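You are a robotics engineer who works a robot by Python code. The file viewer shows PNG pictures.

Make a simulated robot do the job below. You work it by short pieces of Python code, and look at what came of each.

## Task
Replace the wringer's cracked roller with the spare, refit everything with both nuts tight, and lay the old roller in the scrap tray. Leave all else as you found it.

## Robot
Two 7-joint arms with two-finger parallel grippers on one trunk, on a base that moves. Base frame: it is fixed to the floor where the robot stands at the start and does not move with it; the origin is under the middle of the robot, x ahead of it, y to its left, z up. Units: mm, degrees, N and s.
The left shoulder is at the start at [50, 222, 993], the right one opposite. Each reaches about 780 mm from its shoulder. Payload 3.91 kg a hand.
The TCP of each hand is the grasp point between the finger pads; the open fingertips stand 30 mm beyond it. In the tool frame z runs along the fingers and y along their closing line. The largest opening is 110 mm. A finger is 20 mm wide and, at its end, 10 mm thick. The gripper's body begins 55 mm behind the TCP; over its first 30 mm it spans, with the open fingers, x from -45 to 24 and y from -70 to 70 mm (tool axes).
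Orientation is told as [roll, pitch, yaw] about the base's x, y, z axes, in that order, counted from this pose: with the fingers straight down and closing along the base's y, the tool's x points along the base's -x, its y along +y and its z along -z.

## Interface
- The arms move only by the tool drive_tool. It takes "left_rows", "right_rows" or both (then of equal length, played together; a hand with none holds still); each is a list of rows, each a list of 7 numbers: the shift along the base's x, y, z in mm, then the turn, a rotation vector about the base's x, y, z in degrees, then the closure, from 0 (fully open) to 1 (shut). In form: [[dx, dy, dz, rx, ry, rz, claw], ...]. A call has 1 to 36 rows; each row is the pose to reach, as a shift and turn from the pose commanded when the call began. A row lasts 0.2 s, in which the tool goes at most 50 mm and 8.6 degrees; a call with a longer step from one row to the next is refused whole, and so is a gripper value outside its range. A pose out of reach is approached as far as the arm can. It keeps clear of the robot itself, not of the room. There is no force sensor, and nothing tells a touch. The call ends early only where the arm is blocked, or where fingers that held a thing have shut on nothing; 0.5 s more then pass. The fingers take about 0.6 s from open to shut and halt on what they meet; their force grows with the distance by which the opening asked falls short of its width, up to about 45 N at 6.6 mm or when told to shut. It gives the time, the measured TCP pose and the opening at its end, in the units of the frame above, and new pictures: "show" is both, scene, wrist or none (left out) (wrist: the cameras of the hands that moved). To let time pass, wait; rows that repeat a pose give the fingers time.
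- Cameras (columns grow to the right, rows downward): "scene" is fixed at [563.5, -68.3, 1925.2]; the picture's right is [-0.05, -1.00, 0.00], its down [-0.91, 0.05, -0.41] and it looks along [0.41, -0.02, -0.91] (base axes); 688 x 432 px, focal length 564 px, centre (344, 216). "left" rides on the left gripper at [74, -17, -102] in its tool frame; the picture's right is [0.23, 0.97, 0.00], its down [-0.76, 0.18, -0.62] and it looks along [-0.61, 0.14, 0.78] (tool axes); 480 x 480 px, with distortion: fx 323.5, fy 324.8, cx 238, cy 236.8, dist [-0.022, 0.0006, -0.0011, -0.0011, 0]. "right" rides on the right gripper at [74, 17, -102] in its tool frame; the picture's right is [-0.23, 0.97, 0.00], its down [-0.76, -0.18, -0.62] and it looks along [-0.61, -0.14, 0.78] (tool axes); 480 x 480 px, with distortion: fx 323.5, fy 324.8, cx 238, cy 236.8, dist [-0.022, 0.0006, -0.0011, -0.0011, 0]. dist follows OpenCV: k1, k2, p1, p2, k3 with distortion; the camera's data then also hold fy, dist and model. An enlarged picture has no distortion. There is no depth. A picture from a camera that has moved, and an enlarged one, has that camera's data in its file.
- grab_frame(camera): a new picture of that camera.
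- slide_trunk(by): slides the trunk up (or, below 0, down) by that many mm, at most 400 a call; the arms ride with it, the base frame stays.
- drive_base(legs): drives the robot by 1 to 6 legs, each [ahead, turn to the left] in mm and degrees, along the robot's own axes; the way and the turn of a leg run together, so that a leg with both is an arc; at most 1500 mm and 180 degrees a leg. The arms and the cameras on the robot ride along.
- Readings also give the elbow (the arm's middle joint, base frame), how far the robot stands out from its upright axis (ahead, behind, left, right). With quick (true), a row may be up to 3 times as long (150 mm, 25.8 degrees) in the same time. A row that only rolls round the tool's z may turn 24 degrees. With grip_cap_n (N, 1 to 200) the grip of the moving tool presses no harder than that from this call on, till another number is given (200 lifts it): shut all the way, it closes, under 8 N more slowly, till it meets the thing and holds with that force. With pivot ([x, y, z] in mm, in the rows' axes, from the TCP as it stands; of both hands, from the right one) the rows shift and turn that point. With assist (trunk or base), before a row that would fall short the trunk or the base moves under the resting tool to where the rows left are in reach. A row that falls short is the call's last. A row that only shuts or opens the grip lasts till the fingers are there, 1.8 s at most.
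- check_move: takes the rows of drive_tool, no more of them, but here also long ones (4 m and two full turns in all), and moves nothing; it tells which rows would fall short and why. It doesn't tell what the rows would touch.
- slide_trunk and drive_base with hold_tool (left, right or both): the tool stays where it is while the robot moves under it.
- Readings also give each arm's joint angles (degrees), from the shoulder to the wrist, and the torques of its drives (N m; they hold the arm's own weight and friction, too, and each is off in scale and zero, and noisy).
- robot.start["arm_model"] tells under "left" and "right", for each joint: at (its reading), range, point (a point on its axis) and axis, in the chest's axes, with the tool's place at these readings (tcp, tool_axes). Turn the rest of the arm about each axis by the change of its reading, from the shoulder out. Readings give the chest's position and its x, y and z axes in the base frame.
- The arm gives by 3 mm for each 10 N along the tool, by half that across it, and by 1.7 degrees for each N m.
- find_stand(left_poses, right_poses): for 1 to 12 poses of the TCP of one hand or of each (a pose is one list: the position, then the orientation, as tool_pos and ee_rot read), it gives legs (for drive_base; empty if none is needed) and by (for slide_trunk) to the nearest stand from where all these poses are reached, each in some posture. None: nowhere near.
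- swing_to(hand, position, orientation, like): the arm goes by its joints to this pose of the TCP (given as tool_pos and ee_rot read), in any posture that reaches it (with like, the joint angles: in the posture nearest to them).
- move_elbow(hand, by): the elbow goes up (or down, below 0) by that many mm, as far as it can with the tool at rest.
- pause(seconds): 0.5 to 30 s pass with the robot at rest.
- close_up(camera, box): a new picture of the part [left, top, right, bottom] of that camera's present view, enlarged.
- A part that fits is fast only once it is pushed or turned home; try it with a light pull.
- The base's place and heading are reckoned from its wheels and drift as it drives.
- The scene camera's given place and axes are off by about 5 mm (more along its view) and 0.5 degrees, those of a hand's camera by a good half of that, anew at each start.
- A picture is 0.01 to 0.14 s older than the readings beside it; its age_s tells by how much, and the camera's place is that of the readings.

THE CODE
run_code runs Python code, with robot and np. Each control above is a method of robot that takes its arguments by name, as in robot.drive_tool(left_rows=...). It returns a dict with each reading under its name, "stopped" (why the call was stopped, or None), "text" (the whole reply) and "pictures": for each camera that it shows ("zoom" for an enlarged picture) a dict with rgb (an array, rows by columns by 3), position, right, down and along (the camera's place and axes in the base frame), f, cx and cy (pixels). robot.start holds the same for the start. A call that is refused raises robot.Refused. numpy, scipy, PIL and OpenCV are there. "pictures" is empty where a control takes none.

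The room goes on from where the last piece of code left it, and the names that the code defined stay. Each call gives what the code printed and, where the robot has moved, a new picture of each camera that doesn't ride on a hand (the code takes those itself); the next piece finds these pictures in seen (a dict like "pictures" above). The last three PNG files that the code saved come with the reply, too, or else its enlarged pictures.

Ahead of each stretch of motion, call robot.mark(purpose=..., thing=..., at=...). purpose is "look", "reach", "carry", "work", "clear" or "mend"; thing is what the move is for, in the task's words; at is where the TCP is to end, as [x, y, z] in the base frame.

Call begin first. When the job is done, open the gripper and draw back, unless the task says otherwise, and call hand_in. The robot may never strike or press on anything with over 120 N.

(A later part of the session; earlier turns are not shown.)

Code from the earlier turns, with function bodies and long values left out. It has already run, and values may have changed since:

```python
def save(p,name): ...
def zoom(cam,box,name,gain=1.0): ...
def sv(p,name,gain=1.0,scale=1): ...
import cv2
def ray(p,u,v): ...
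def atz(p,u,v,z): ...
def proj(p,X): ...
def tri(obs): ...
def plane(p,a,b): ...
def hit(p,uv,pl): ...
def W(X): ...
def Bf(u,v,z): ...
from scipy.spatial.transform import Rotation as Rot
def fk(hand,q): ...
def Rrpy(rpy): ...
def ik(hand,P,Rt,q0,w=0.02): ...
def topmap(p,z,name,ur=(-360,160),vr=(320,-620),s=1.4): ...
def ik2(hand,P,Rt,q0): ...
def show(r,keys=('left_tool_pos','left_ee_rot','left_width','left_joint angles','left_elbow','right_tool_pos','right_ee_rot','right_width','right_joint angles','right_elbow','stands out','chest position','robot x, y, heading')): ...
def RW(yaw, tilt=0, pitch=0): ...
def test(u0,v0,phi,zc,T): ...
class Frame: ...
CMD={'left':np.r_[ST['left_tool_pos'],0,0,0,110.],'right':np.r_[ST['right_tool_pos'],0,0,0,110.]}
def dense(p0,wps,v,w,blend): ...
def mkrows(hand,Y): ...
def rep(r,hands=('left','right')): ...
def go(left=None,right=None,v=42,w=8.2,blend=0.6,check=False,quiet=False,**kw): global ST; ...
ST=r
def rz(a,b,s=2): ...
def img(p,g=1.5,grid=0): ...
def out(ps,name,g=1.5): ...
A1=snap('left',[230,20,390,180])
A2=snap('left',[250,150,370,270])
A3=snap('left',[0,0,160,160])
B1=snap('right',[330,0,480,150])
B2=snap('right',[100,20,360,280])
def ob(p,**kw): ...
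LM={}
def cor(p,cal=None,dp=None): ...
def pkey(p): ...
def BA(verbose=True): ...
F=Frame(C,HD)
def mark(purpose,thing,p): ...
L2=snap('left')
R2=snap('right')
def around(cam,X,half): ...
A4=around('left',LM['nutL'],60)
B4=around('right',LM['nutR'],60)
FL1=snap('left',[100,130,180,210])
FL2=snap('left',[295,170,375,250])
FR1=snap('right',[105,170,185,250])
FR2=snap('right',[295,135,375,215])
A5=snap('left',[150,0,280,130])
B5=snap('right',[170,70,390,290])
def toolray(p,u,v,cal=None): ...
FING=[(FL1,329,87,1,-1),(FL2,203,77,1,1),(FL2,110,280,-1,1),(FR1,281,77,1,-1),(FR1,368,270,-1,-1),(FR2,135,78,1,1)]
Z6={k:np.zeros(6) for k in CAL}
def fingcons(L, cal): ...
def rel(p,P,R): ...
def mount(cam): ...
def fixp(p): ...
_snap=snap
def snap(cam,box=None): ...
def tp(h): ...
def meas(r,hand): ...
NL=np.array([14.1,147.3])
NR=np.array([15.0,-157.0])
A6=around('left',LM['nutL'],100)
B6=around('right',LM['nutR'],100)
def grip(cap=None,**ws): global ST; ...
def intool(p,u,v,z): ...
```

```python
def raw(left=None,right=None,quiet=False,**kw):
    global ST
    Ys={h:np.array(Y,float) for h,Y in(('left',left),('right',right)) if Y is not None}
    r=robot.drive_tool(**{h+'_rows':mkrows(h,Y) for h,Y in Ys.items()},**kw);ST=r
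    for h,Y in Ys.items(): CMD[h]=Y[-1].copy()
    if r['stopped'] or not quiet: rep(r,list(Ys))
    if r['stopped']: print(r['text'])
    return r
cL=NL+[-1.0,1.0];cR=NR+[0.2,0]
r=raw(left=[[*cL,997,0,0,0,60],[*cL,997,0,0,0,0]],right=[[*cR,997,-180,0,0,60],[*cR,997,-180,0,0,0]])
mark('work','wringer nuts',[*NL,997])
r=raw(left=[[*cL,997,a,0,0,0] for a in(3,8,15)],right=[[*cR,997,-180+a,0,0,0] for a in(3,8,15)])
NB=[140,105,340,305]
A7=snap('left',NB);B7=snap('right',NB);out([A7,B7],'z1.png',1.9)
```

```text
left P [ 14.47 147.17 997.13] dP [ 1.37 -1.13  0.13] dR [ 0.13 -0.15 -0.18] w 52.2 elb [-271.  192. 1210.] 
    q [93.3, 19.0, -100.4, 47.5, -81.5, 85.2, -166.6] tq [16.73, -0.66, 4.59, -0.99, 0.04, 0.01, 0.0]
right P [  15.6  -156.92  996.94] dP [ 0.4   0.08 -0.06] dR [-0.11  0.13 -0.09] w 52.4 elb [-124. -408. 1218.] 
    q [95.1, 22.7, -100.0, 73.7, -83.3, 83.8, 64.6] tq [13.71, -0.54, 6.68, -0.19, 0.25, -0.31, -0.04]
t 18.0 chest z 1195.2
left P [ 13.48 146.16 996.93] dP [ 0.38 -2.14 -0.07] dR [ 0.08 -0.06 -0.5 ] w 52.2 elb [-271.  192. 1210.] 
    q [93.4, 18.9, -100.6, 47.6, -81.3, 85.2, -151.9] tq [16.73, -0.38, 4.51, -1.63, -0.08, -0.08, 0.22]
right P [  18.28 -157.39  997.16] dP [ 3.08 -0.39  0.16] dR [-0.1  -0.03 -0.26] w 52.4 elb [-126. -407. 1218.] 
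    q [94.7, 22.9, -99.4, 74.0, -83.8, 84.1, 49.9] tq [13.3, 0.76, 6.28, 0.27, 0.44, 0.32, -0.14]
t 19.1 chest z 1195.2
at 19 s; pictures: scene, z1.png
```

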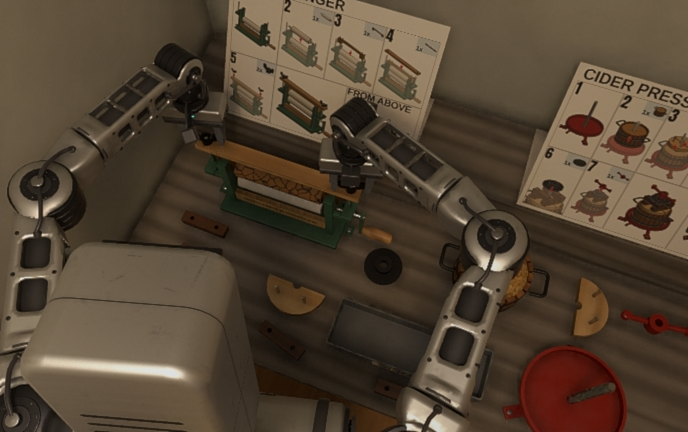

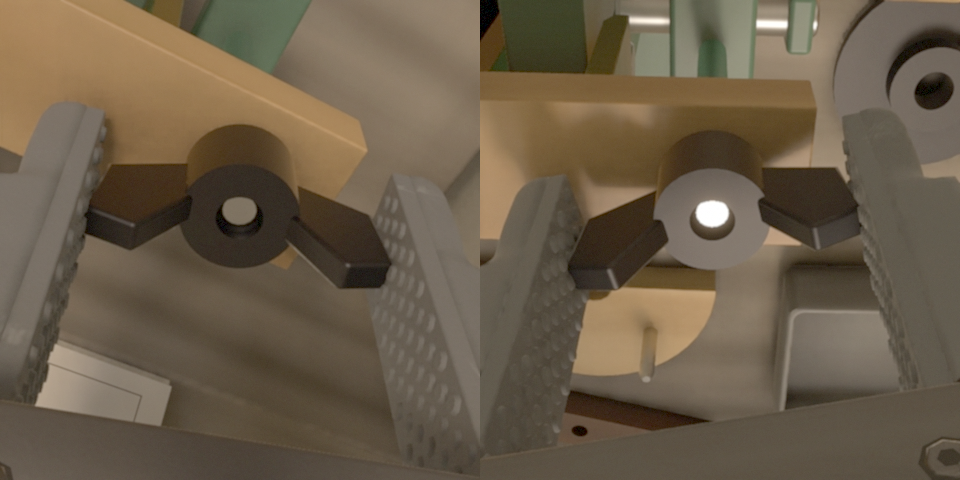

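```python
HB=[200,155,280,235]
A8=snap('left',HB);B8=snap('right',HB)
def twist(dl=0,dr=0,pitch=0,step=23.5,quiet=False,dz=0,**kw):
    n=int(np.ceil(max(abs(dl),abs(dr))/step+0.8));s=np.ones(n);s[0]=s[-1]=0.6;s=np.cumsum(s)/s.sum()
    a={}
    for h,d in(('left',dl),('right',dr)):
        if d: a[h]=[CMD[h]+k*np.array([0,0,pitch*d/360+dz,d,0,0,0]) for k in s]
    return raw(**a,quiet=quiet,**kw)
try: r=twist(105,105,pitch=4)
except robot.Refused as e: print('refused',e)
A9=snap('left',HB);B9=snap('right',HB);out([A8,B8],'z1.png',2.2);out([A9,B9],'z2.png',2.2)
```

```text
left P [ 13.28 147.21 997.  ] dP [ 0.18 -1.09 -1.17] dR [-0.08  0.09  0.  ] w 52.2 elb [-270.  194. 1216.] 
    q [95.2, 18.3, -105.2, 47.1, -77.0, 83.5, -47.0] tq [16.18, 1.88, 3.52, -1.31, -0.12, 0.89, 0.03]
right P [  16.57 -155.25  998.36] dP [1.37 1.75 0.19] dR [ 0.07 -0.12  0.09] w 52.4 elb [-121. -411. 1209.] 
    q [93.3, 23.3, -96.8, 74.5, -85.7, 85.5, -55.0] tq [14.57, 2.55, 6.14, -1.1, -0.52, 0.36, 0.07]
t 20.7 chest z 1194.8
at 21 s; pictures: scene, z1.png, z2.png
```

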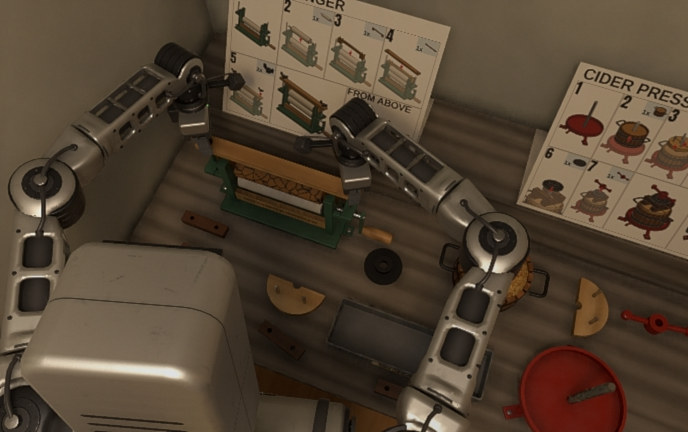

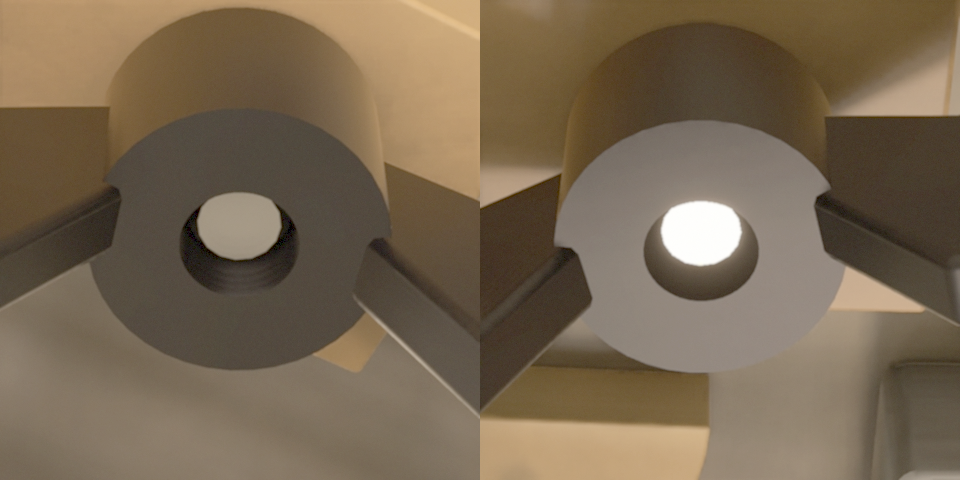

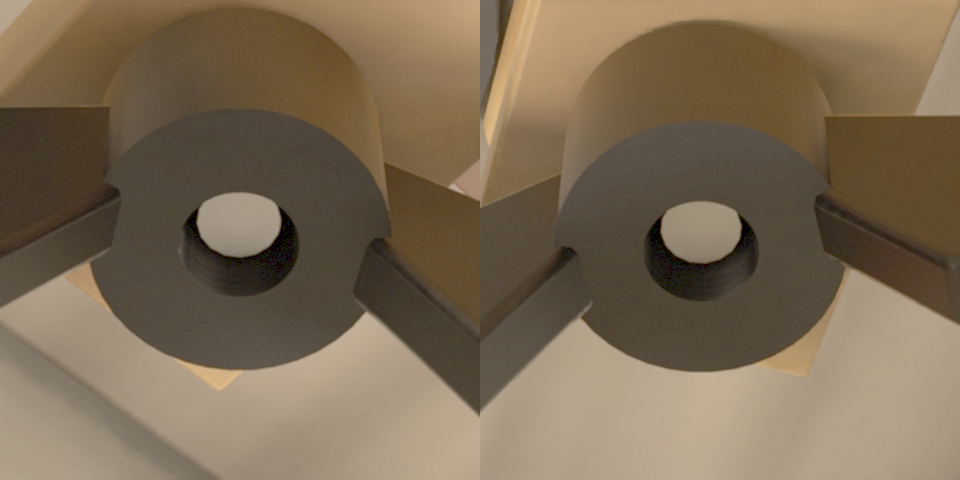

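```python
r=twist(210,110,pitch=1.5)
A9=snap('left',HB);B9=snap('right',HB);out([A9,B9],'z1.png',2.2)
TURN={'left':330,'right':230}
```

```text
left P [ 13.9  147.41 998.69] dP [ 0.8  -0.89 -0.35] dR [0.16 0.04 0.26] w 52.2 elb [-270.  186. 1236.] 
    q [99.8, 16.8, -117.2, 47.4, -66.4, 79.1, 161.9] tq [16.78, 0.33, 3.99, -1.37, 0.17, 0.55, 0.02]
right P [  16.13 -156.45  998.91] dP [0.93 0.55 0.29] dR [-0.02  0.25  0.01] w 52.4 elb [-123. -408. 1206.] 
    q [92.7, 23.3, -95.9, 74.1, -86.1, 86.3, -165.2] tq [15.23, 0.59, 7.16, -1.24, -0.28, -0.43, 0.05]
t 23.2 chest z 1194.9
at 23 s; pictures: scene, z1.png
```

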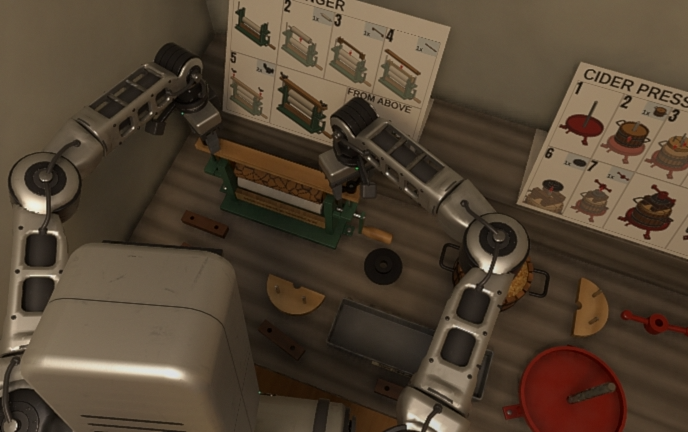

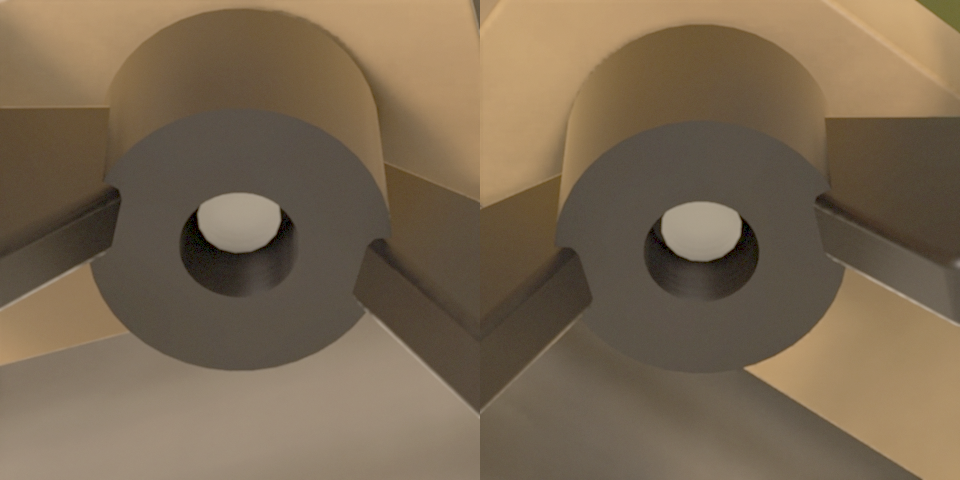

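```python
PITCH=1.25
Z0={'left':997.,'right':997.}
def ease(n):
    s=np.ones(n);s[0]=s[-1]=0.78;return np.cumsum(s)/s.sum()
def regrip(hands,d=-180,zoff=0):
    grip(**{h:68 for h in hands})
    a={}
    for h in hands:
        dd=d[h] if isinstance(d,dict) else d
        z=Z0[h]+PITCH*TURN[h]/360+zoff
        a[h]=[CMD[h]+k*np.array([0,0,z-CMD[h][2],dd,0,0,0]) for k in ease(8)]
        e=a[h][-1].copy();a[h].append(e.copy());e[6]=0;a[h].append(e)
    return raw(**a,quiet=True)
def stroke(hands,d=180,pull=0,quiet=False):
    a={}
    for h in hands:
        dd=d[h] if isinstance(d,dict) else d
        TURN[h]+=dd;z=Z0[h]+PITCH*TURN[h]/360+pull
        a[h]=[CMD[h]+k*np.array([0,0,z-CMD[h][2],dd,0,0,0]) for k in ease(8)]
    return raw(**a,quiet=quiet)
BOTH=('left','right')
r=regrip(BOTH);print(r['left_width'],r['right_width'])
assert 50<r['left_width']<54 and 50<r['right_width']<54
r=stroke(BOTH,pull=2.0);print(TURN)
A9=snap('left',HB);B9=snap('right',HB);out([A9,B9],'z1.png',2.2)
```

```text
52.2 52.5
left P [ 15.12 145.86 997.18] dP [ 2.02 -2.44 -3.6 ] dR [-0.07 -0.11 -0.05] w 52.2 elb [-264.  186. 1230.] 
    q [99.2, 16.9, -115.4, 47.0, -67.8, 79.9, 161.7] tq [18.4, 1.07, 4.22, -3.01, -0.25, 1.28, -0.04]
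right P [  16.86 -157.42  999.08] dP [ 1.66 -0.42 -1.35] dR [-0.25  0.31  0.21] w 52.5 elb [-125. -410. 1203.] 
    q [91.9, 23.3, -94.1, 74.1, -87.3, 87.6, -165.2] tq [16.2, 1.35, 7.83, -1.68, -0.58, -0.53, 0.03]
t 28.9 chest z 1193.0
{'left': 510, 'right': 410}
at 29 s; pictures: scene, z1.png
```

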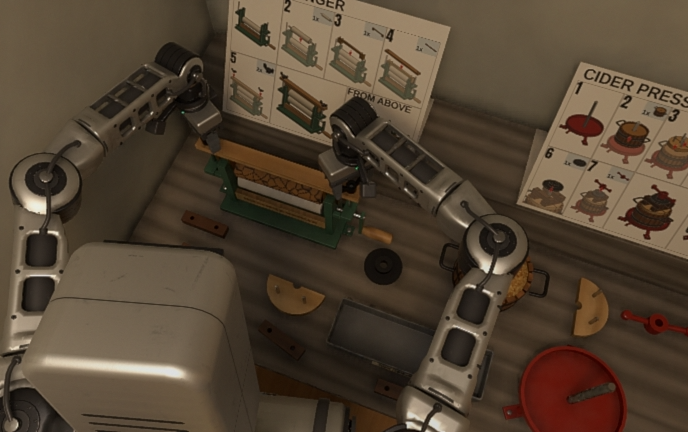

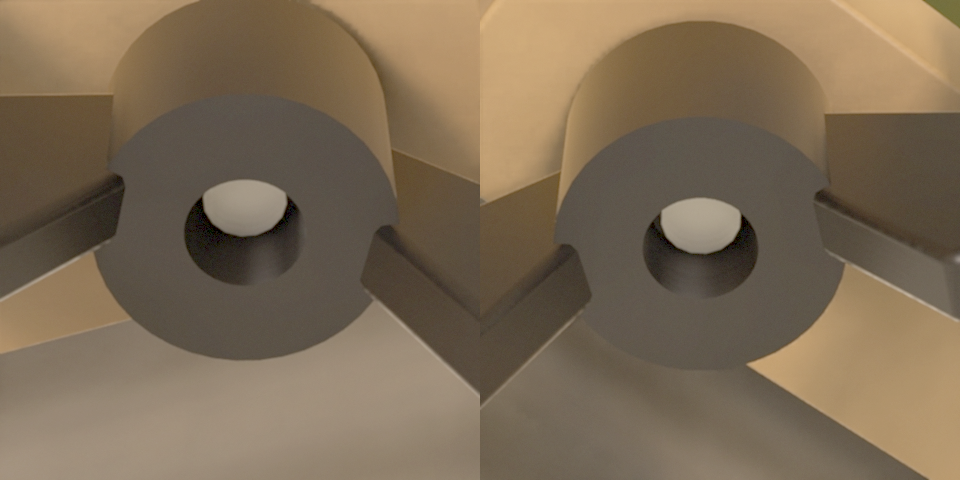

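```python
from scipy import ndimage as ndi
def studh(p):
    g=cv2.GaussianBlur(img(p,2.2).mean(2),(0,0),1.2);sub=g[140:320,150:320]
    m=sub>128;lab,n=ndi.label(m)
    if n==0: return 0
    k=1+np.argmax(ndi.sum(m,lab,range(1,n+1)));return int((lab==k).sum(0).max())
hprev={'left':studh(A9),'right':studh(B9)};print(hprev)
FREE=set()
for i in range(3):
    r=regrip(BOTH)
    assert 50<r['left_width']<54 and 50<r['right_width']<54 and not r['stopped']
    r=stroke(BOTH,pull=2.0)
    A9=snap('left',HB);B9=snap('right',HB);hn={'left':studh(A9),'right':studh(B9)};print(TURN,hn)
    FREE={h for h in BOTH if hprev[h]-hn[h]>7};hprev=hn
    if FREE or r['stopped']: break
print(FREE);out([A9,B9],'z1.png',2.2)
```

```text
{'left': 46, 'right': 53}
left P [ 15.72 145.21 999.18] dP [ 2.62 -3.09 -2.22] dR [-0.11 -0.1  -0.13] w 52.4 elb [-267.  189. 1233.] 
    q [99.8, 16.7, -116.8, 47.0, -66.4, 79.4, 161.4] tq [19.12, 2.01, 3.9, -2.55, -0.2, 1.08, 0.06]
right P [  15.83 -157.3  1000.61] dP [ 0.63 -0.3  -0.43] dR [-0.38  0.46  0.09] w 52.5 elb [-124. -407. 1201.] 
    q [91.8, 23.1, -93.9, 73.8, -87.2, 88.0, -165.3] tq [16.2, -0.12, 8.11, -1.57, -0.76, -1.21, 0.03]
t 34.5 chest z 1193.9
{'left': 690, 'right': 590} {'left': 31, 'right': 44}
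{'left', 'right'}
at 35 s; pictures: scene, z1.png
```

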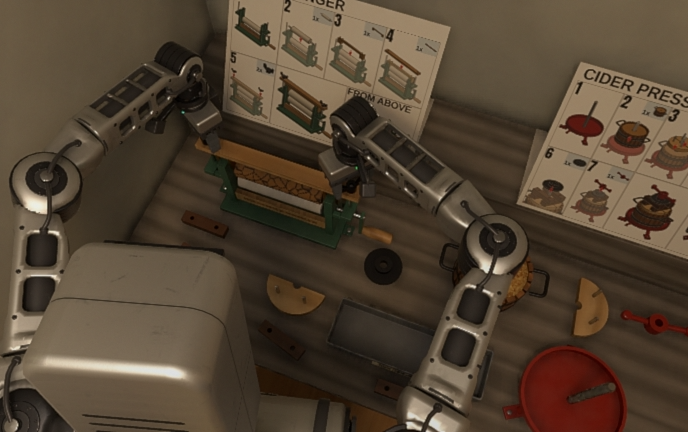

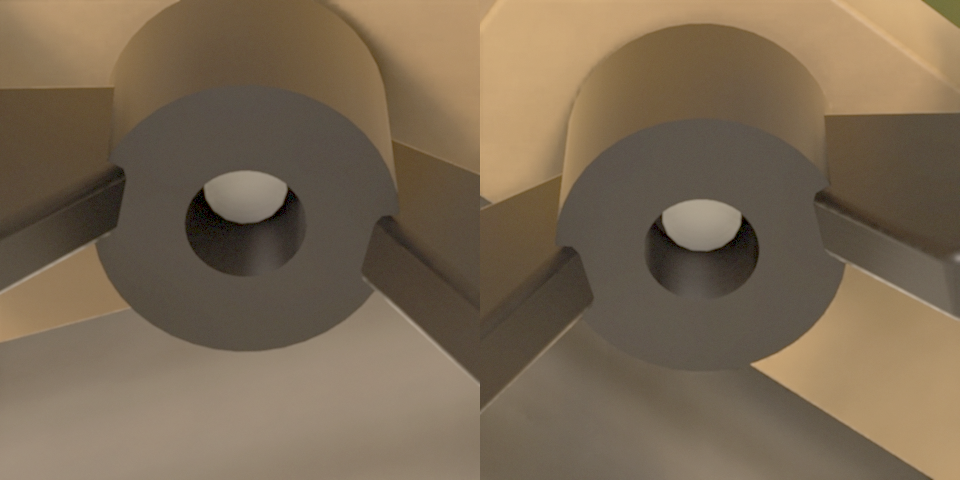

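```python
def studh(p):
    g=cv2.GaussianBlur(img(p,2.2).mean(2),(0,0),1.2);sub=cv2.GaussianBlur(g,(0,0),5)[140:300,170:300]
    y,x=np.unravel_index(np.argmax(sub),sub.shape);y+=140;x+=170
    row=g[y,x-70:x+70];m=np.where(row>0.8*row.max())[0];x=int(x-70+m.mean())
    col=g[:,x-4:x+5].mean(1);d=np.diff(col);top=y-45+np.argmax(d[y-45:y+1]);bot=y+np.argmin(d[y:y+60])
    return int(bot-top),int(x),int(top)
print(studh(A9),studh(B9),studh(A8),studh(B8))
CEN={'left':NL+[0.2,0],'right':cR.copy()}
def regrip(hands,d=-180,zoff=0):
    grip(**{h:68 for h in hands})
    a={}
    for h in hands:
        dd=d[h] if isinstance(d,dict) else d
        z=Z0[h]+PITCH*TURN[h]/360+zoff
        a[h]=[CMD[h]+k*np.array([*(CEN[h]-CMD[h][:2]),z-CMD[h][2],dd,0,0,0]) for k in ease(8)]
        e=a[h][-1].copy();a[h].append(e.copy());e[6]=0;a[h].append(e)
    return raw(**a,quiet=True)
hprev={'left':studh(A9)[0],'right':studh(B9)[0]}
def unscrew(hands,n):
    global hprev,A9,B9
    for i in range(n):
        r=regrip(hands)
        assert all(50<r[h+'_width']<54 for h in hands) and not r['stopped']
        r=stroke(hands,pull=2.0)
        A9=snap('left',HB);B9=snap('right',HB);hn={'left':studh(A9),'right':studh(B9)};print(TURN,hn)
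        FREE={h for h in hands if hprev[h]-hn[h][0]>8};hprev={h:hn[h][0] for h in hn}
        if FREE or r['stopped']: break
    print('free',FREE);out([A9,B9],'z1.png',2.2)
unscrew(BOTH,3)
```

```text
(52, 246, 170) (51, 221, 199) (67, 239, 192) (65, 220, 200)
left P [ 13.5  146.83 999.46] dP [-0.8  -0.47 -2.56] dR [0.07 0.09 0.1 ] w 52.6 elb [-269.  189. 1235.] 
    q [99.6, 16.8, -116.3, 47.1, -67.1, 79.7, 161.8] tq [19.38, -0.65, 5.65, -2.03, 0.29, -0.31, 0.07]
right P [  15.98 -156.37 1000.15] dP [ 0.78  0.63 -1.53] dR [-0.15  0.51  0.29] w 52.5 elb [-123. -409. 1207.] 
    q [92.6, 23.4, -95.1, 74.1, -86.3, 87.0, -165.6] tq [16.07, -0.09, 7.65, -1.15, -0.31, -0.57, 0.06]
t 40.5 chest z 1192.9
{'left': 870, 'right': 770} {'left': (46, 241, 191), 'right': (46, 221, 202)}
left P [  13.43  147.25 1001.37] dP [-0.87 -0.05 -1.28] dR [ 0.07  0.24 -0.19] w 52.4 elb [-271.  191. 1235.] 
    q [99.6, 17.1, -115.9, 47.4, -67.4, 80.1, 161.6] tq [18.57, -1.47, 5.97, -1.45, 0.53, -0.62, 0.01]
right P [  14.65 -156.12 1000.92] dP [-0.55  0.88 -1.38] dR [-0.16  0.14  0.02] w 52.3 elb [-124. -407. 1202.] 
    q [91.8, 23.3, -93.6, 74.1, -87.6, 87.9, -165.1] tq [14.95, 0.07, 7.76, -0.26, 0.04, -0.51, 0.03]
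t 46.2 chest z 1194.0
{'left': 1050, 'right': 950} {'left': (41, 244, 201), 'right': (43, 218, 188)}
left P [  14.29  147.33 1001.11] dP [-0.01  0.03 -2.16] dR [ 0.03  0.3  -0.04] w 52.8 elb [-268.  188. 1233.] 
    q [98.9, 16.8, -114.5, 46.5, -68.5, 80.7, 161.7] tq [19.03, -1.61, 5.9, -2.42, 0.42, -0.13, -0.02]
right P [  15.47 -156.15 1001.43] dP [ 0.27  0.85 -1.49] dR [-0.31  0.31  0.31] w 52.7 elb [-122. -407. 1203.] 
    q [92.0, 23.3, -94.1, 73.9, -87.0, 87.6, -165.5] tq [15.92, -0.44, 8.12, -1.2, -0.21, -0.61, 0.04]
t 51.8 chest z 1194.6
{'left': 1230, 'right': 1130} {'left': (36, 252, 190), 'right': (38, 212, 194)}
free set()
at 52 s; pictures: scene, z1.png
```

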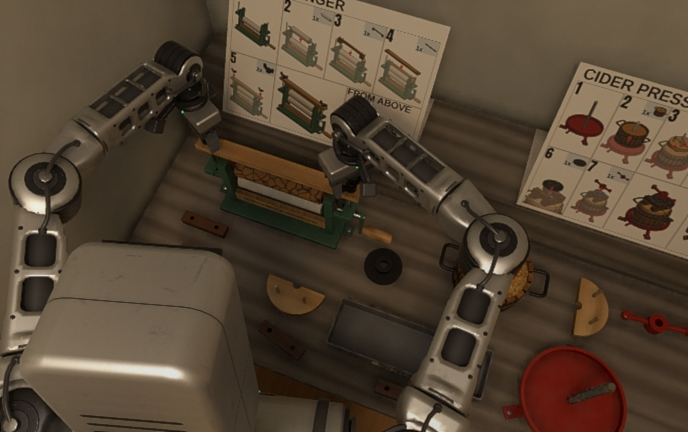

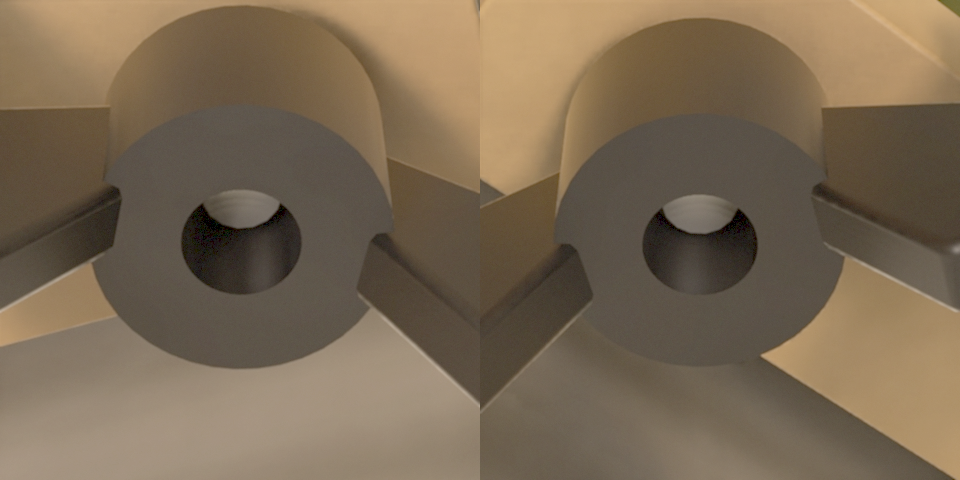

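```python
unscrew(BOTH,3)
```

```text
left P [  13.78  147.14 1002.06] dP [-0.52 -0.16 -1.83] dR [0.16 0.29 0.28] w 52.4 elb [-271.  186. 1237.] 
    q [100.0, 16.5, -117.0, 46.8, -66.3, 79.9, 161.8] tq [20.53, -1.27, 6.05, -3.3, 0.07, -0.74, 0.03]
right P [  16.01 -156.78 1003.14] dP [ 0.81  0.22 -0.41] dR [-0.24  0.26 -0.06] w 52.4 elb [-123. -409. 1200.] 
    q [92.0, 23.4, -93.7, 74.2, -87.3, 88.1, -165.0] tq [15.28, -0.11, 7.83, -1.13, -0.03, -0.56, 0.05]
t 57.5 chest z 1194.2
{'left': 1410, 'right': 1310} {'left': (27, 255, 203), 'right': (34, 214, 198)}
free {'left'}
at 57 s; pictures: scene, z1.png
```

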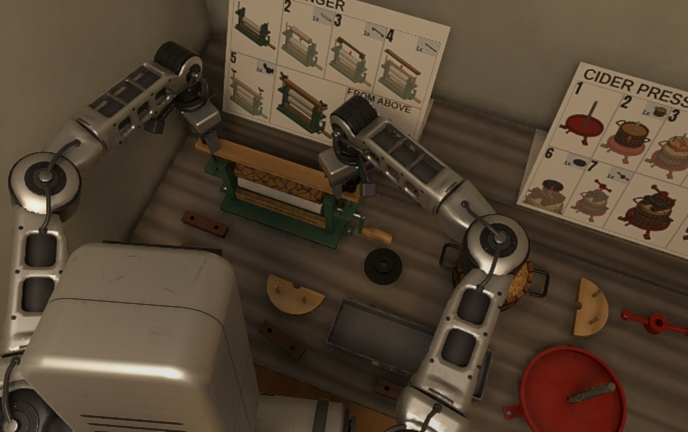

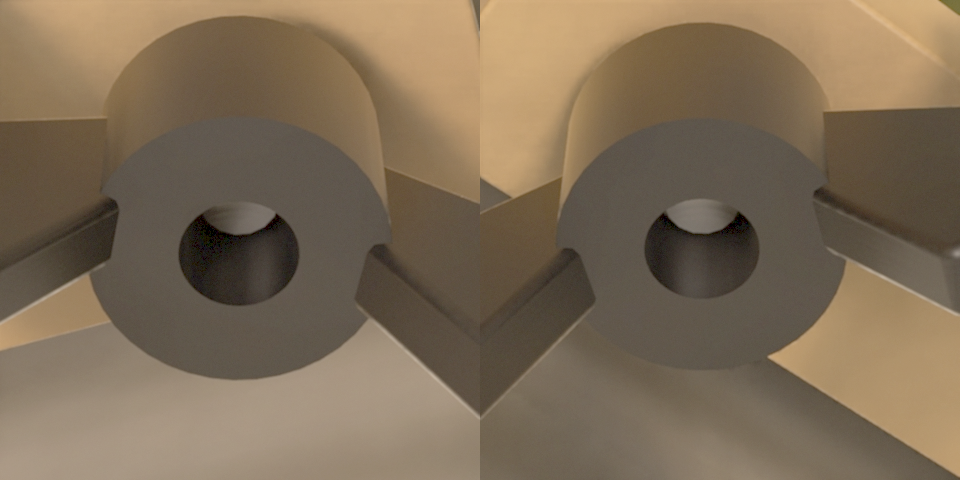

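```python
def hole(p):
    # centre of the hub's bore in the 6x picture, by matching an ellipse to the edges
    g=cv2.GaussianBlur(img(p,2.2).mean(2).astype(np.float32),(0,0),1.3);gx=cv2.Sobel(g,-1,1,0);gy=cv2.Sobel(g,-1,0,1)
    th=np.linspace(0,2*np.pi,90,endpoint=False);best=(-1,)
    xs,ys=np.meshgrid(np.arange(180,290),np.arange(190,300))
    for a in(56,57,58,59,60,61):
        b=a*.865;s=0
        for t in th:
            X=xs+int(round(a*np.cos(t)));Y=ys+int(round(b*np.sin(t)))
            s=s+np.minimum(np.abs(gx[Y,X]*np.cos(t)+gy[Y,X]*np.sin(t)),60)
        k=np.unravel_index(np.argmax(s),s.shape)
        if s[k]>best[0]: best=(s[k],int(xs[k]),int(ys[k]),a)
    return best[1:]
def studh(p):
    x,y,a=hole(p);g=cv2.GaussianBlur(img(p,2.2).mean(2),(0,0),1.2);d=np.diff(g[:,x-6:x+7].mean(1));top=int(y-a*.865)
    return int(3+np.argmin(d[top+3:y+25])),x,y
print(studh(A9),studh(B9),studh(A8),studh(B8))
hprev={'left':studh(A9)[0],'right':studh(B9)[0]}
def unscrew(hands,n):
    global hprev,A9,B9
    for i in range(n):
        r=regrip(hands,d=-180.3)
        assert all(50<r[h+'_width']<54 for h in hands) and not r['stopped']
        r=stroke(hands,pull=2.0)
        A9=snap('left',HB);B9=snap('right',HB);hn={'left':studh(A9),'right':studh(B9)};print(TURN,hn)
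        FREE={h for h in hands if hprev[h]-hn[h][0]>8 or r[h+'_joint torques'][0]<{'left':17.6,'right':14.6}[h]};hprev={h:hn[h][0] for h in hn}
        if FREE or r['stopped']: break
    print('free',FREE);out([A9,B9],'z1.png',2.2)
unscrew(BOTH,4)
```

```text
(33, 239, 253) (35, 221, 248) (67, 239, 244) (64, 221, 252)
left P [  14.05  146.84 1004.74] dP [-0.25 -0.46  0.22] dR [ 0.21  0.06 -0.11] w 52.3 elb [-268.  187. 1234.] 
    q [99.5, 16.8, -114.7, 46.7, -68.2, 80.9, 161.4] tq [16.57, 0.23, 4.61, -2.02, -0.04, -0.12, -0.06]
right P [  16.55 -155.81 1004.85] dP [1.35 1.19 0.68] dR [0.13 0.15 0.12] w 52.3 elb [-124. -407. 1204.] 
    q [92.6, 23.3, -94.3, 74.0, -86.6, 87.5, -165.0] tq [13.68, 0.75, 6.13, -0.51, -0.01, 0.05, 0.07]
t 63.4 chest z 1193.4
{'left': 1590, 'right': 1490} {'left': (5, 239, 243), 'right': (12, 219, 246)}
free {'left', 'right'}
at 63 s; pictures: scene, z1.png
```

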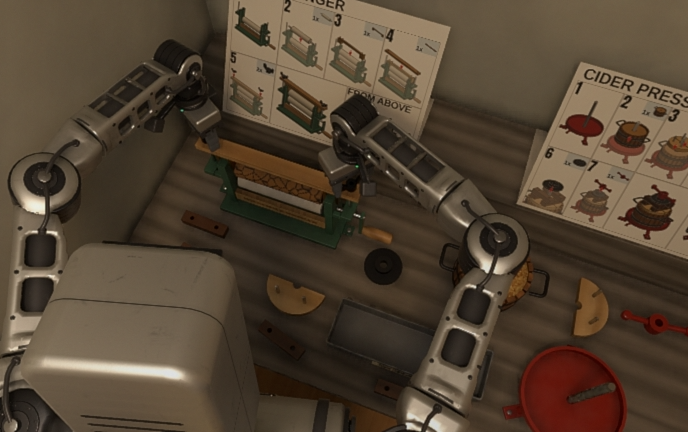

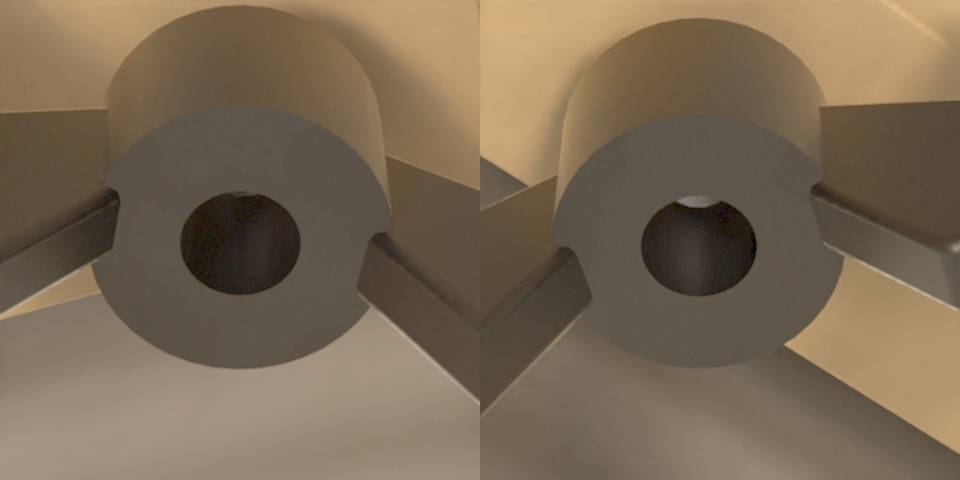

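```python
print('wall',[F.W(atz(cor(L2),u,v,758)) for u,v in((410,3),(338,165))],[F.W(atz(cor(A1),u,v,758)) for u,v in((478,425),(442,478))])
print(CMD)
yl=CMD['left'][3];yr=CMD['right'][3]
TL=np.array([-100.,18]);TR=np.array([-282.,-245])
a=dict(left=[[*CEN['left'],1035,yl,0,0,0,14],[-95,60,1025,280,0,0,0],[-104,18,930,270,0,0,0],[*TL,815,270,0,0,0]],
       right=[[*CEN['right'],1035,yr,0,0,0,14],[-130,-210,1010,40,0,0,0],[-270,-245,880,20,0,0,0],[*TR,815,20,0,0,0]])
Ys=go(**a,check=True)
def chest(): return F.W(ST['chest position']),F.R.T@np.array(ST['chest axes']).T
def worst_elbow(p):
    o,Rc=chest();s=o+Rc@[50,222.2,0];wv=p[:3]-RW(*p[3:6])[:,2]*190-s;d=np.linalg.norm(wv);n=wv/d
    x=(d*d+298.3**2-288.7**2)/(2*d);rr=np.sqrt(max(298.3**2-x*x,0));return (s+n*x)[1]+rr*np.sqrt(1-n[1]**2)+63
print([round(worst_elbow(p)) for p in Ys['left']])
```

```text
wall [array([-85.82, 292.89, 758.  ]), array([ 87.06, 293.56, 758.  ])] [array([ -4.81, 294.12, 758.  ]), array([ 25.31, 294.75, 758.  ])]
{'left': array([  14.3 ,  147.3 , 1004.52,  329.7 ,    0.  ,    0.  ,    0.  ]), 'right': array([  15.2 , -157.  , 1004.17,   49.7 ,    0.  ,    0.  ,    0.  ])}
16 rows every row is in reach
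[259, 258, 261, 271, 284, 294, 302, 308, 312, 311, 305, 296, 289, 282, 274, 271]
at 63 s; pictures: scene
```

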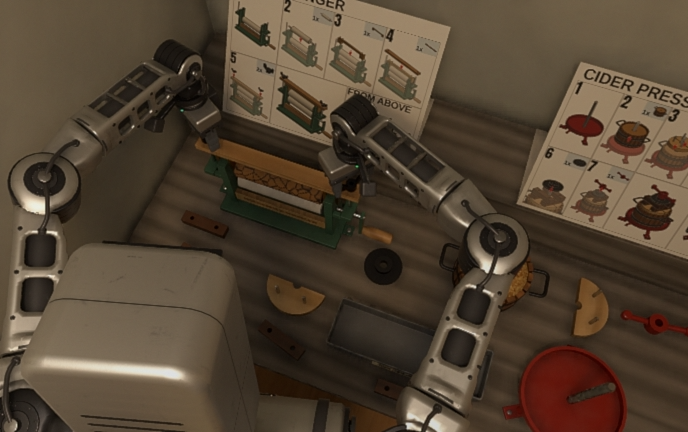

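```python
TL=np.array([-100.,3])
a=dict(left=[[*CEN['left'],1035,yl,0,0,0,14],[-25,45,1035,292,0,0,0],[-98,-18,1000,272,0,0,0],[-101,-12,890,270,0,0,0],[*TL,815,270,0,0,0]],
       right=[[*CEN['right'],1035,yr,0,0,0,14],[-130,-225,1010,40,0,0,0],[-270,-245,880,20,0,0,0],[*TR,815,20,0,0,0]])
Ys=go(**a,check=True);we=[round(worst_elbow(p)) for p in Ys['left']];print(we)
print(np.linalg.norm(Ys['left'][:,:2]-Ys['right'][:,:2],axis=1).round());print(Ys['left'][:4,:4],Ys['right'][:4,:4])
assert max(we)<280
mark('carry','wringer nuts',[*TL,796])
r=go(**a)
L3=snap('left');R3=snap('right');out([L3,R3],'z1.png',1.7)
```

```text
16 rows every row is in reach
[259, 258, 259, 261, 264, 264, 262, 263, 268, 271, 272, 271, 270, 267, 264, 262]
[304. 304. 302. 295. 289. 287. 287. 282. 268. 251. 250. 265. 282. 296.
 305. 308.]
[[  14.3   147.3  1008.16  329.7 ]
 [  14.25  147.16 1018.87  329.65]
 [  12.99  143.88 1030.09  328.44]
 [   7.38  129.28 1034.62  323.06]] [[  15.2  -157.   1007.25   49.7 ]
 [  15.11 -157.04 1016.19   49.69]
 [  12.51 -158.26 1026.79   49.52]
 [  -3.18 -165.61 1030.56   48.47]]
left P [-100.17    2.46  813.79] dP [-0.17 -0.54 -1.21] dR [ 0.17 -0.04  0.22] w 52.3 elb [-262.  177. 1161.] 
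    q [85.9, 14.6, -122.7, 80.2, -88.3, 56.2, 142.2] tq [14.29, -0.65, 5.06, -0.07, -0.13, -0.05, 0.0]
right P [-280.44 -245.61  815.93] dP [ 1.56 -0.61  0.93] dR [0.42 0.18 0.2 ] w 52.3 elb [-165. -498. 1087.] 
    q [66.1, 39.5, -115.6, 132.4, -132.5, 75.0, -82.9] tq [7.38, 1.64, 4.5, 2.99, 0.12, 0.01, 0.06]
t 67.0 chest z 1196.1
at 67 s; pictures: scene, z1.png
```

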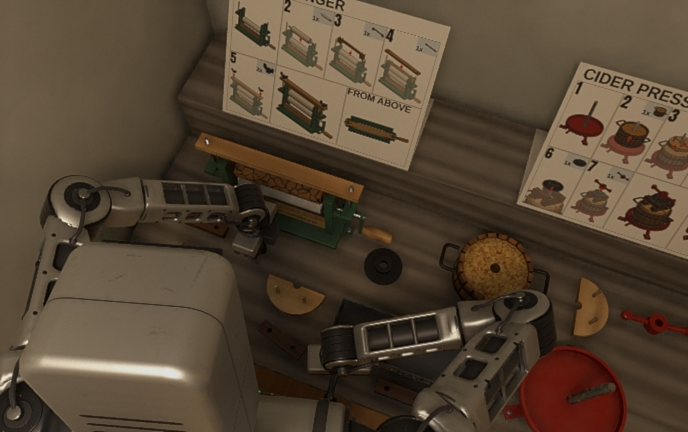

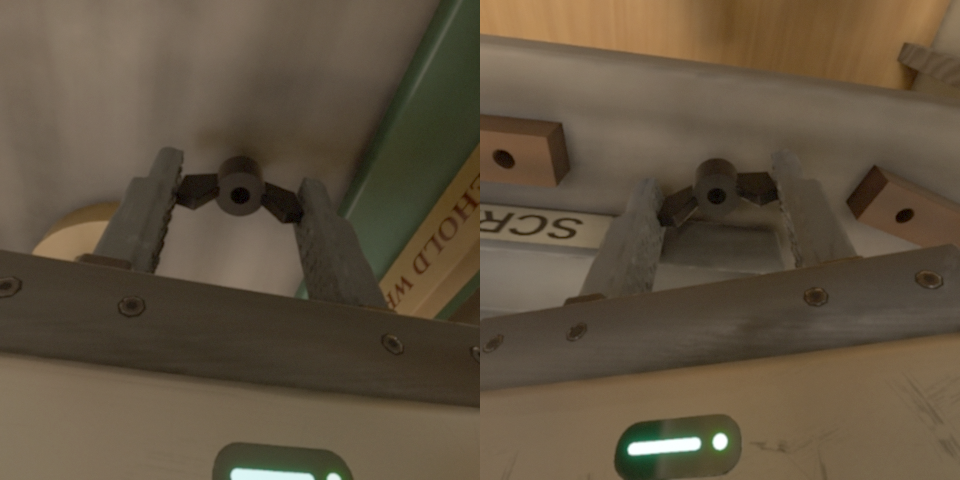

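```python
B10=snap('right',[0,100,110,210]);B11=snap('right',[355,150,465,260]);out([B10,B11],'z1.png',1.9)
SB1=snap('scene',[150,105,265,177]);SB2=snap('scene',[290,160,405,232]);out([SB1,SB2],'z2.png',1.6)
```

```text
at 67 s; pictures: z1.png, z2.png
```

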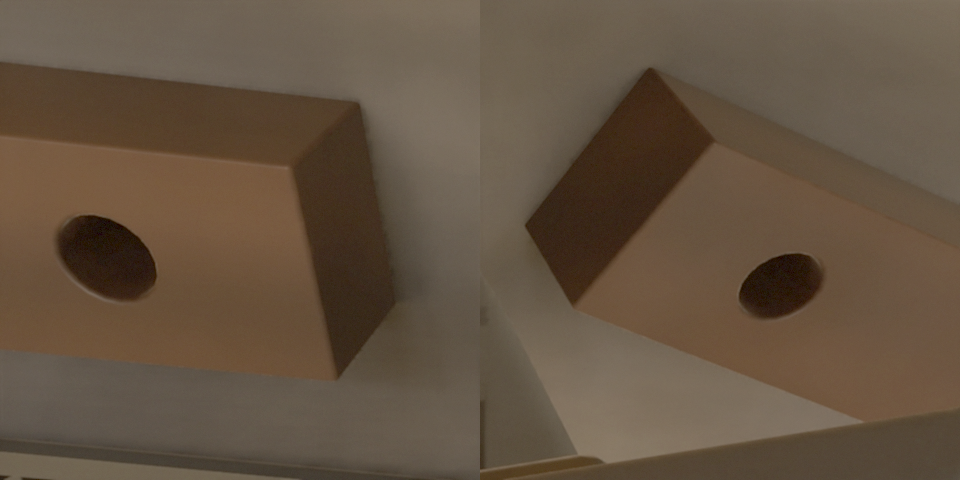

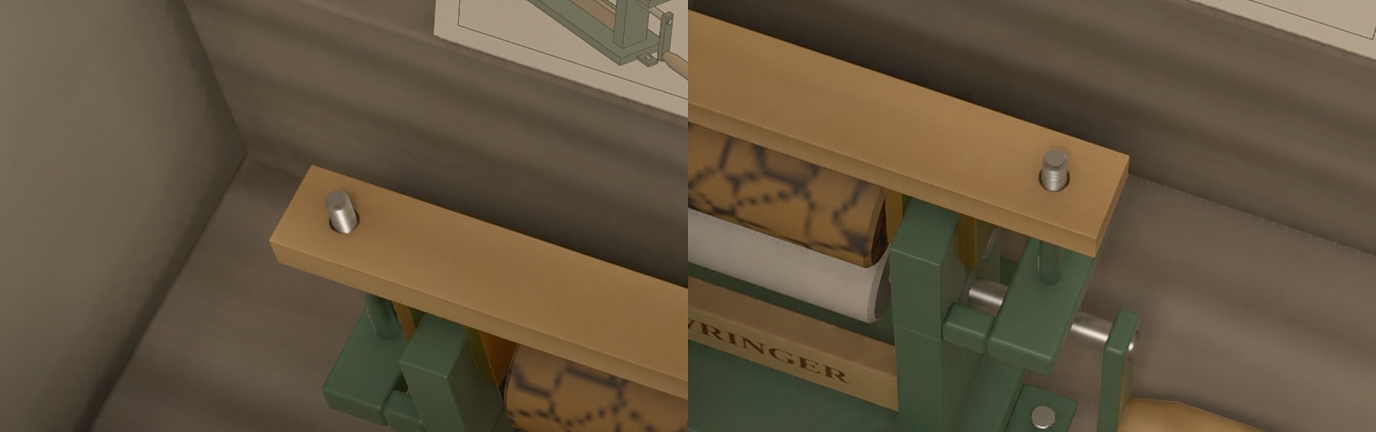

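```python
ob(B10,b4=(105,258));ob(B11,b3b=(302,286))
ob(SB1,barFL=(271,239),pFLo=(402,359),pFLi=(448,374));ob(SB2,barFR=(409,240),barFRb=(406,256),pFRi=(205,249),pFRo=(254,264))
BA(['b4','b3b','nutL','nutR','barFL','barFR','pFLo','pFLi','pFRi'])
def vert(p,top,bot,z):
    X=atz(cor(p),*top,z);o,d=ray(cor(p),*bot);t=((X-o)[:2]@d[:2])/(d[:2]@d[:2]);return (o+t*d)[2]
zb=LM['b4'][2]
print([vert(B10,(292,167),(360,101),zb),vert(B10,(337,380),(397,302),zb),vert(B11,(235,141),(171,67),zb),vert(B11,(95,309),(45,226),zb)])
zbar=LM['barFL'][2]
print([F.W(atz(cor(p),u,v,zbar)) for p,u,v in((SB1,271,239),(SB1,312,165),(SB2,409,240),(SB2,441,155),(SB1,344,221),(SB2,367,178))])
print('bar bottom',vert(SB1,(271,239),(279,261),zbar),vert(SB2,(409,240),(406,256),zbar),vert(A6,(358,147),(350,120),zbar),vert(A4,(424,122),(416,89),zbar))
print('stud top',vert(SB1,(344,221),(337,200),zbar),vert(SB2,(367,178),(368,158),zbar))
```

```text
{'scene': array([ 0.91,  1.15, -6.22, -0.6 , -0.84,  0.25]), 'left': array([-3.59, -0.27,  1.75,  0.18, -0.05, -0.08]), 'right': array([-0.05,  0.65, -3.3 ,  0.06, -0.11, -0.37])} 
 sd [0.66 0.56 1.06 0.18 0.2  0.13 0.68 0.44 0.97 0.13 0.14 0.12]
nutL [ 13.94 147.01 977.3 ] sd [0.6 0.3 1.1] res [1.3 0.1 0.1 0.3]
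pFLo [-15.02 118.24 931.79] sd [0.7 0.4 1.3] res [1.6 0.3 0.4 0.4]
pFLi [-14.48 101.44 931.75] sd [0.6 0.4 1.3] res [0.9 0.5 0.4 0.2]
barFL [ -1.59 166.61 959.69] sd [1.  0.4 2.1] res [0.5 0.1 0.2 0.4]
nutR [  14.98 -157.42  977.32] sd [0.4 0.4 1. ] res [1.6 2.2 0.8 1. ]
pFRi [ -13.41 -112.03  931.64] sd [0.6 0.5 1.3] res [0.4 0.2 0.6]
barFR [   0.41 -177.07  959.63] sd [0.9 0.6 2.1] res [0.5 0.4 0.9]
b4 [-278.93 -344.65  781.73] sd [0.6 0.8 1.3] res [0.3 0.3 0.1]
b3b [-272.25 -143.32  781.67] sd [0.8 0.6 1.2] res [0.2 0.5 0.1]
[np.float64(762.3459659528776), np.float64(762.1482383913485), np.float64(762.8167874293365), np.float64(762.3042353539302)]
[array([ -1.74, 166.71, 959.69]), array([ 29.16, 167.23, 959.69]), array([  -0.06, -177.16,  959.69]), array([  32.24, -176.23,  959.69]), array([ 13.25, 147.36, 959.69]), array([  15.89, -156.97,  959.69])]
bar bottom 946.192590269267 948.0931655782132 946.7888695438317 946.6164924064024
stud top 972.2854570362387 973.3746461286989
at 67 s; pictures: none, as the robot has not moved
```

```python
HT=762.0
r=go(left=[[*TL,799.2,270,0,0,0]],right=[[*TR,799.2,20,0,0,0]],v=8)
A10=snap('left',HB);B12=snap('right',HB)
mark('clear','wringer nuts',[*TL,799])
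r=raw(left=[np.r_[CMD['left'][:6],w] for w in(50,56,68)],right=[np.r_[CMD['right'][:6],w] for w in(50,56,68)])
A11=snap('left',HB);B13=snap('right',HB);print(hole(A10),hole(A11),hole(B12),hole(B13))
out([snap('left',NB),snap('right',NB)],'z1.png',1.9)
```

```text
left P [-99.81   1.93 797.42] dP [ 0.19 -1.07 -1.78] dR [0.17 0.18 0.19] w 52.3 elb [-261.  176. 1155.] 
    q [83.7, 13.8, -123.2, 77.8, -89.0, 55.0, 141.5] tq [13.87, -0.62, 5.29, -0.65, 0.0, -0.03, -0.04]
right P [-280.87 -243.81  798.69] dP [ 1.13  1.19 -0.51] dR [0.34 0.2  0.22] w 52.3 elb [-169. -493. 1084.] 
    q [64.3, 38.6, -116.5, 129.7, -134.3, 73.4, -83.3] tq [6.81, 1.16, 4.22, 3.2, -0.02, 0.13, 0.16]
t 68.1 chest z 1196.1
left P [-99.56   1.74 798.6 ] dP [ 0.44 -1.26 -0.6 ] dR [ 0.17 -0.07 -0.23] w 67.8 elb [-261.  176. 1155.] 
    q [83.8, 13.8, -123.1, 77.9, -89.0, 55.1, 141.2] tq [13.82, -0.67, 5.23, -0.45, -0.07, 0.03, -0.02]
right P [-280.91 -243.7   798.59] dP [ 1.09  1.3  -0.61] dR [0.35 0.2  0.22] w 67.9 elb [-169. -493. 1084.] 
    q [64.3, 38.6, -116.4, 129.7, -134.3, 73.4, -83.3] tq [6.87, 1.44, 3.89, 2.89, 0.04, 0.05, 0.11]
t 69.1 chest z 1196.1
(240, 242, 60) (230, 225, 58) (219, 247, 58) (218, 224, 57)
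at 69 s; pictures: scene, z1.png
```

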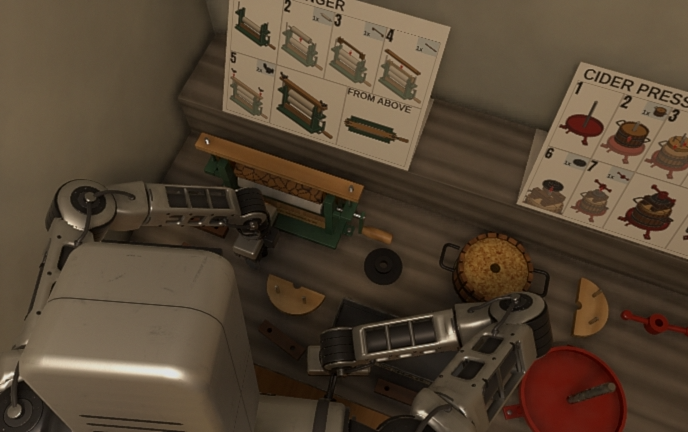

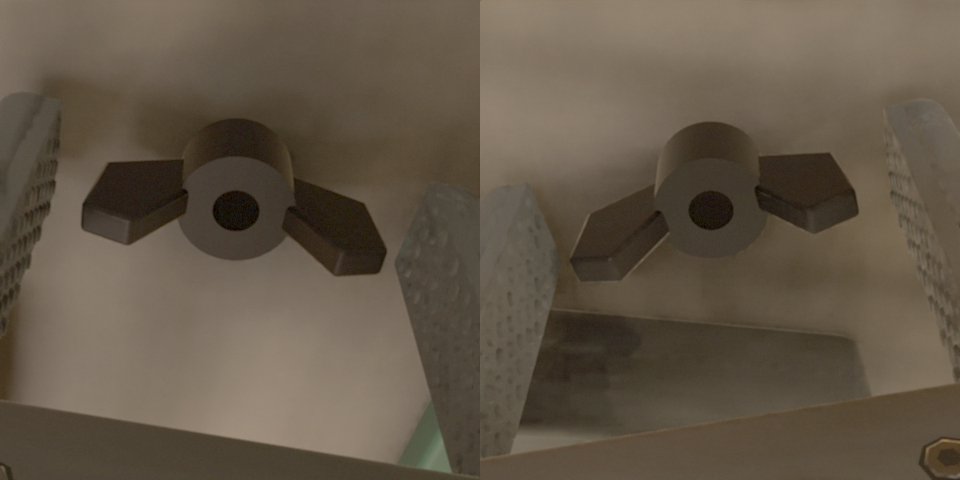

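```python
HT=759.0
for p,(u,v) in((A10,(240,243)),(B12,(220,248))):
    o,d=toolray(p,u,v);print('hub top in tool',o-d*o[0]/d[0])
MID=np.array([14.5,-5.1]);WY=0.2   # wringer middle and its yaw
a=dict(left=[[*TL,840,270,0,0,68,25],[-101,-14,900,270,0,0,62],[-92,-20,1010,270,0,0,56],[*MID,1025,270+WY,0,0,52],[*MID,979.5,270+WY,0,0,52,22]],
       right=[[*TR,850,20,0,0,68,20],[-275,-320,940,-40,0,0,68,20]])
Ys=go(**a,check=True);we=[round(worst_elbow(p)) for p in Ys['left']];print(we);print(Ys['left'][:,:3].round())
assert max(we)<280
mark('reach','top bar',[*MID,979.5])
r=go(**a)
L4=snap('left');out([L4,snap('left',[120,40,360,280])],'z1.png',1.7)
```

```text
hub top in tool [ 0.   -0.14 19.37]
hub top in tool [ 0.    0.18 18.86]
13 rows right hand would fall short: row 7, 8, 9, 10, 11, 12, 13 (row 7: joint 4 at its end (1 is at the shoulder); short by 6.0 mm and 3.0 degrees; the last pose is in reach with the trunk moved by -250.0 mm; with assist the robot looks for a place from which the rows are in reach)
[259, 264, 268, 270, 270, 269, 264, 248, 223, 199, 191, 191, 190]
[[-100.    3.  805.]
 [-100.    3.  824.]
 [-100.   -1.  853.]
 [-100.  -10.  889.]
 [ -99.  -15.  928.]
 [ -95.  -18.  967.]
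 [ -84.  -18. 1000.]
 [ -55.  -15. 1014.]
 [ -19.  -10. 1020.]
 [   8.   -6. 1017.]
 [  14.   -5. 1001.]
 [  14.   -5.  985.]
 [  14.   -5.  980.]]
left P [-84.09 -18.37 998.98] dP [-98.59 -13.27  19.48] dR [ 0.09 -0.32 -0.47] w 56.7 elb [-275.  187. 1265.] 
    q [105.7, 17.1, -112.3, 87.8, -74.0, 73.5, 140.8] tq [14.26, -0.2, 6.41, -2.05, 0.03, 0.1, -0.08]
right P [-277.24 -269.76  881.75] dP [ -2.24  50.24 -58.25] dR [ 0.17  0.39 38.95] w 67.9 elb [-173. -535. 1124.] 
    q [71.9, 48.4, -108.6, 143.6, -123.0, 81.5, -65.0] tq [6.17, 1.29, 3.97, 2.2, 0.09, 0.12, 0.09]
t 71.0 chest z 1194.7
at 71 s; pictures: scene, z1.png
```

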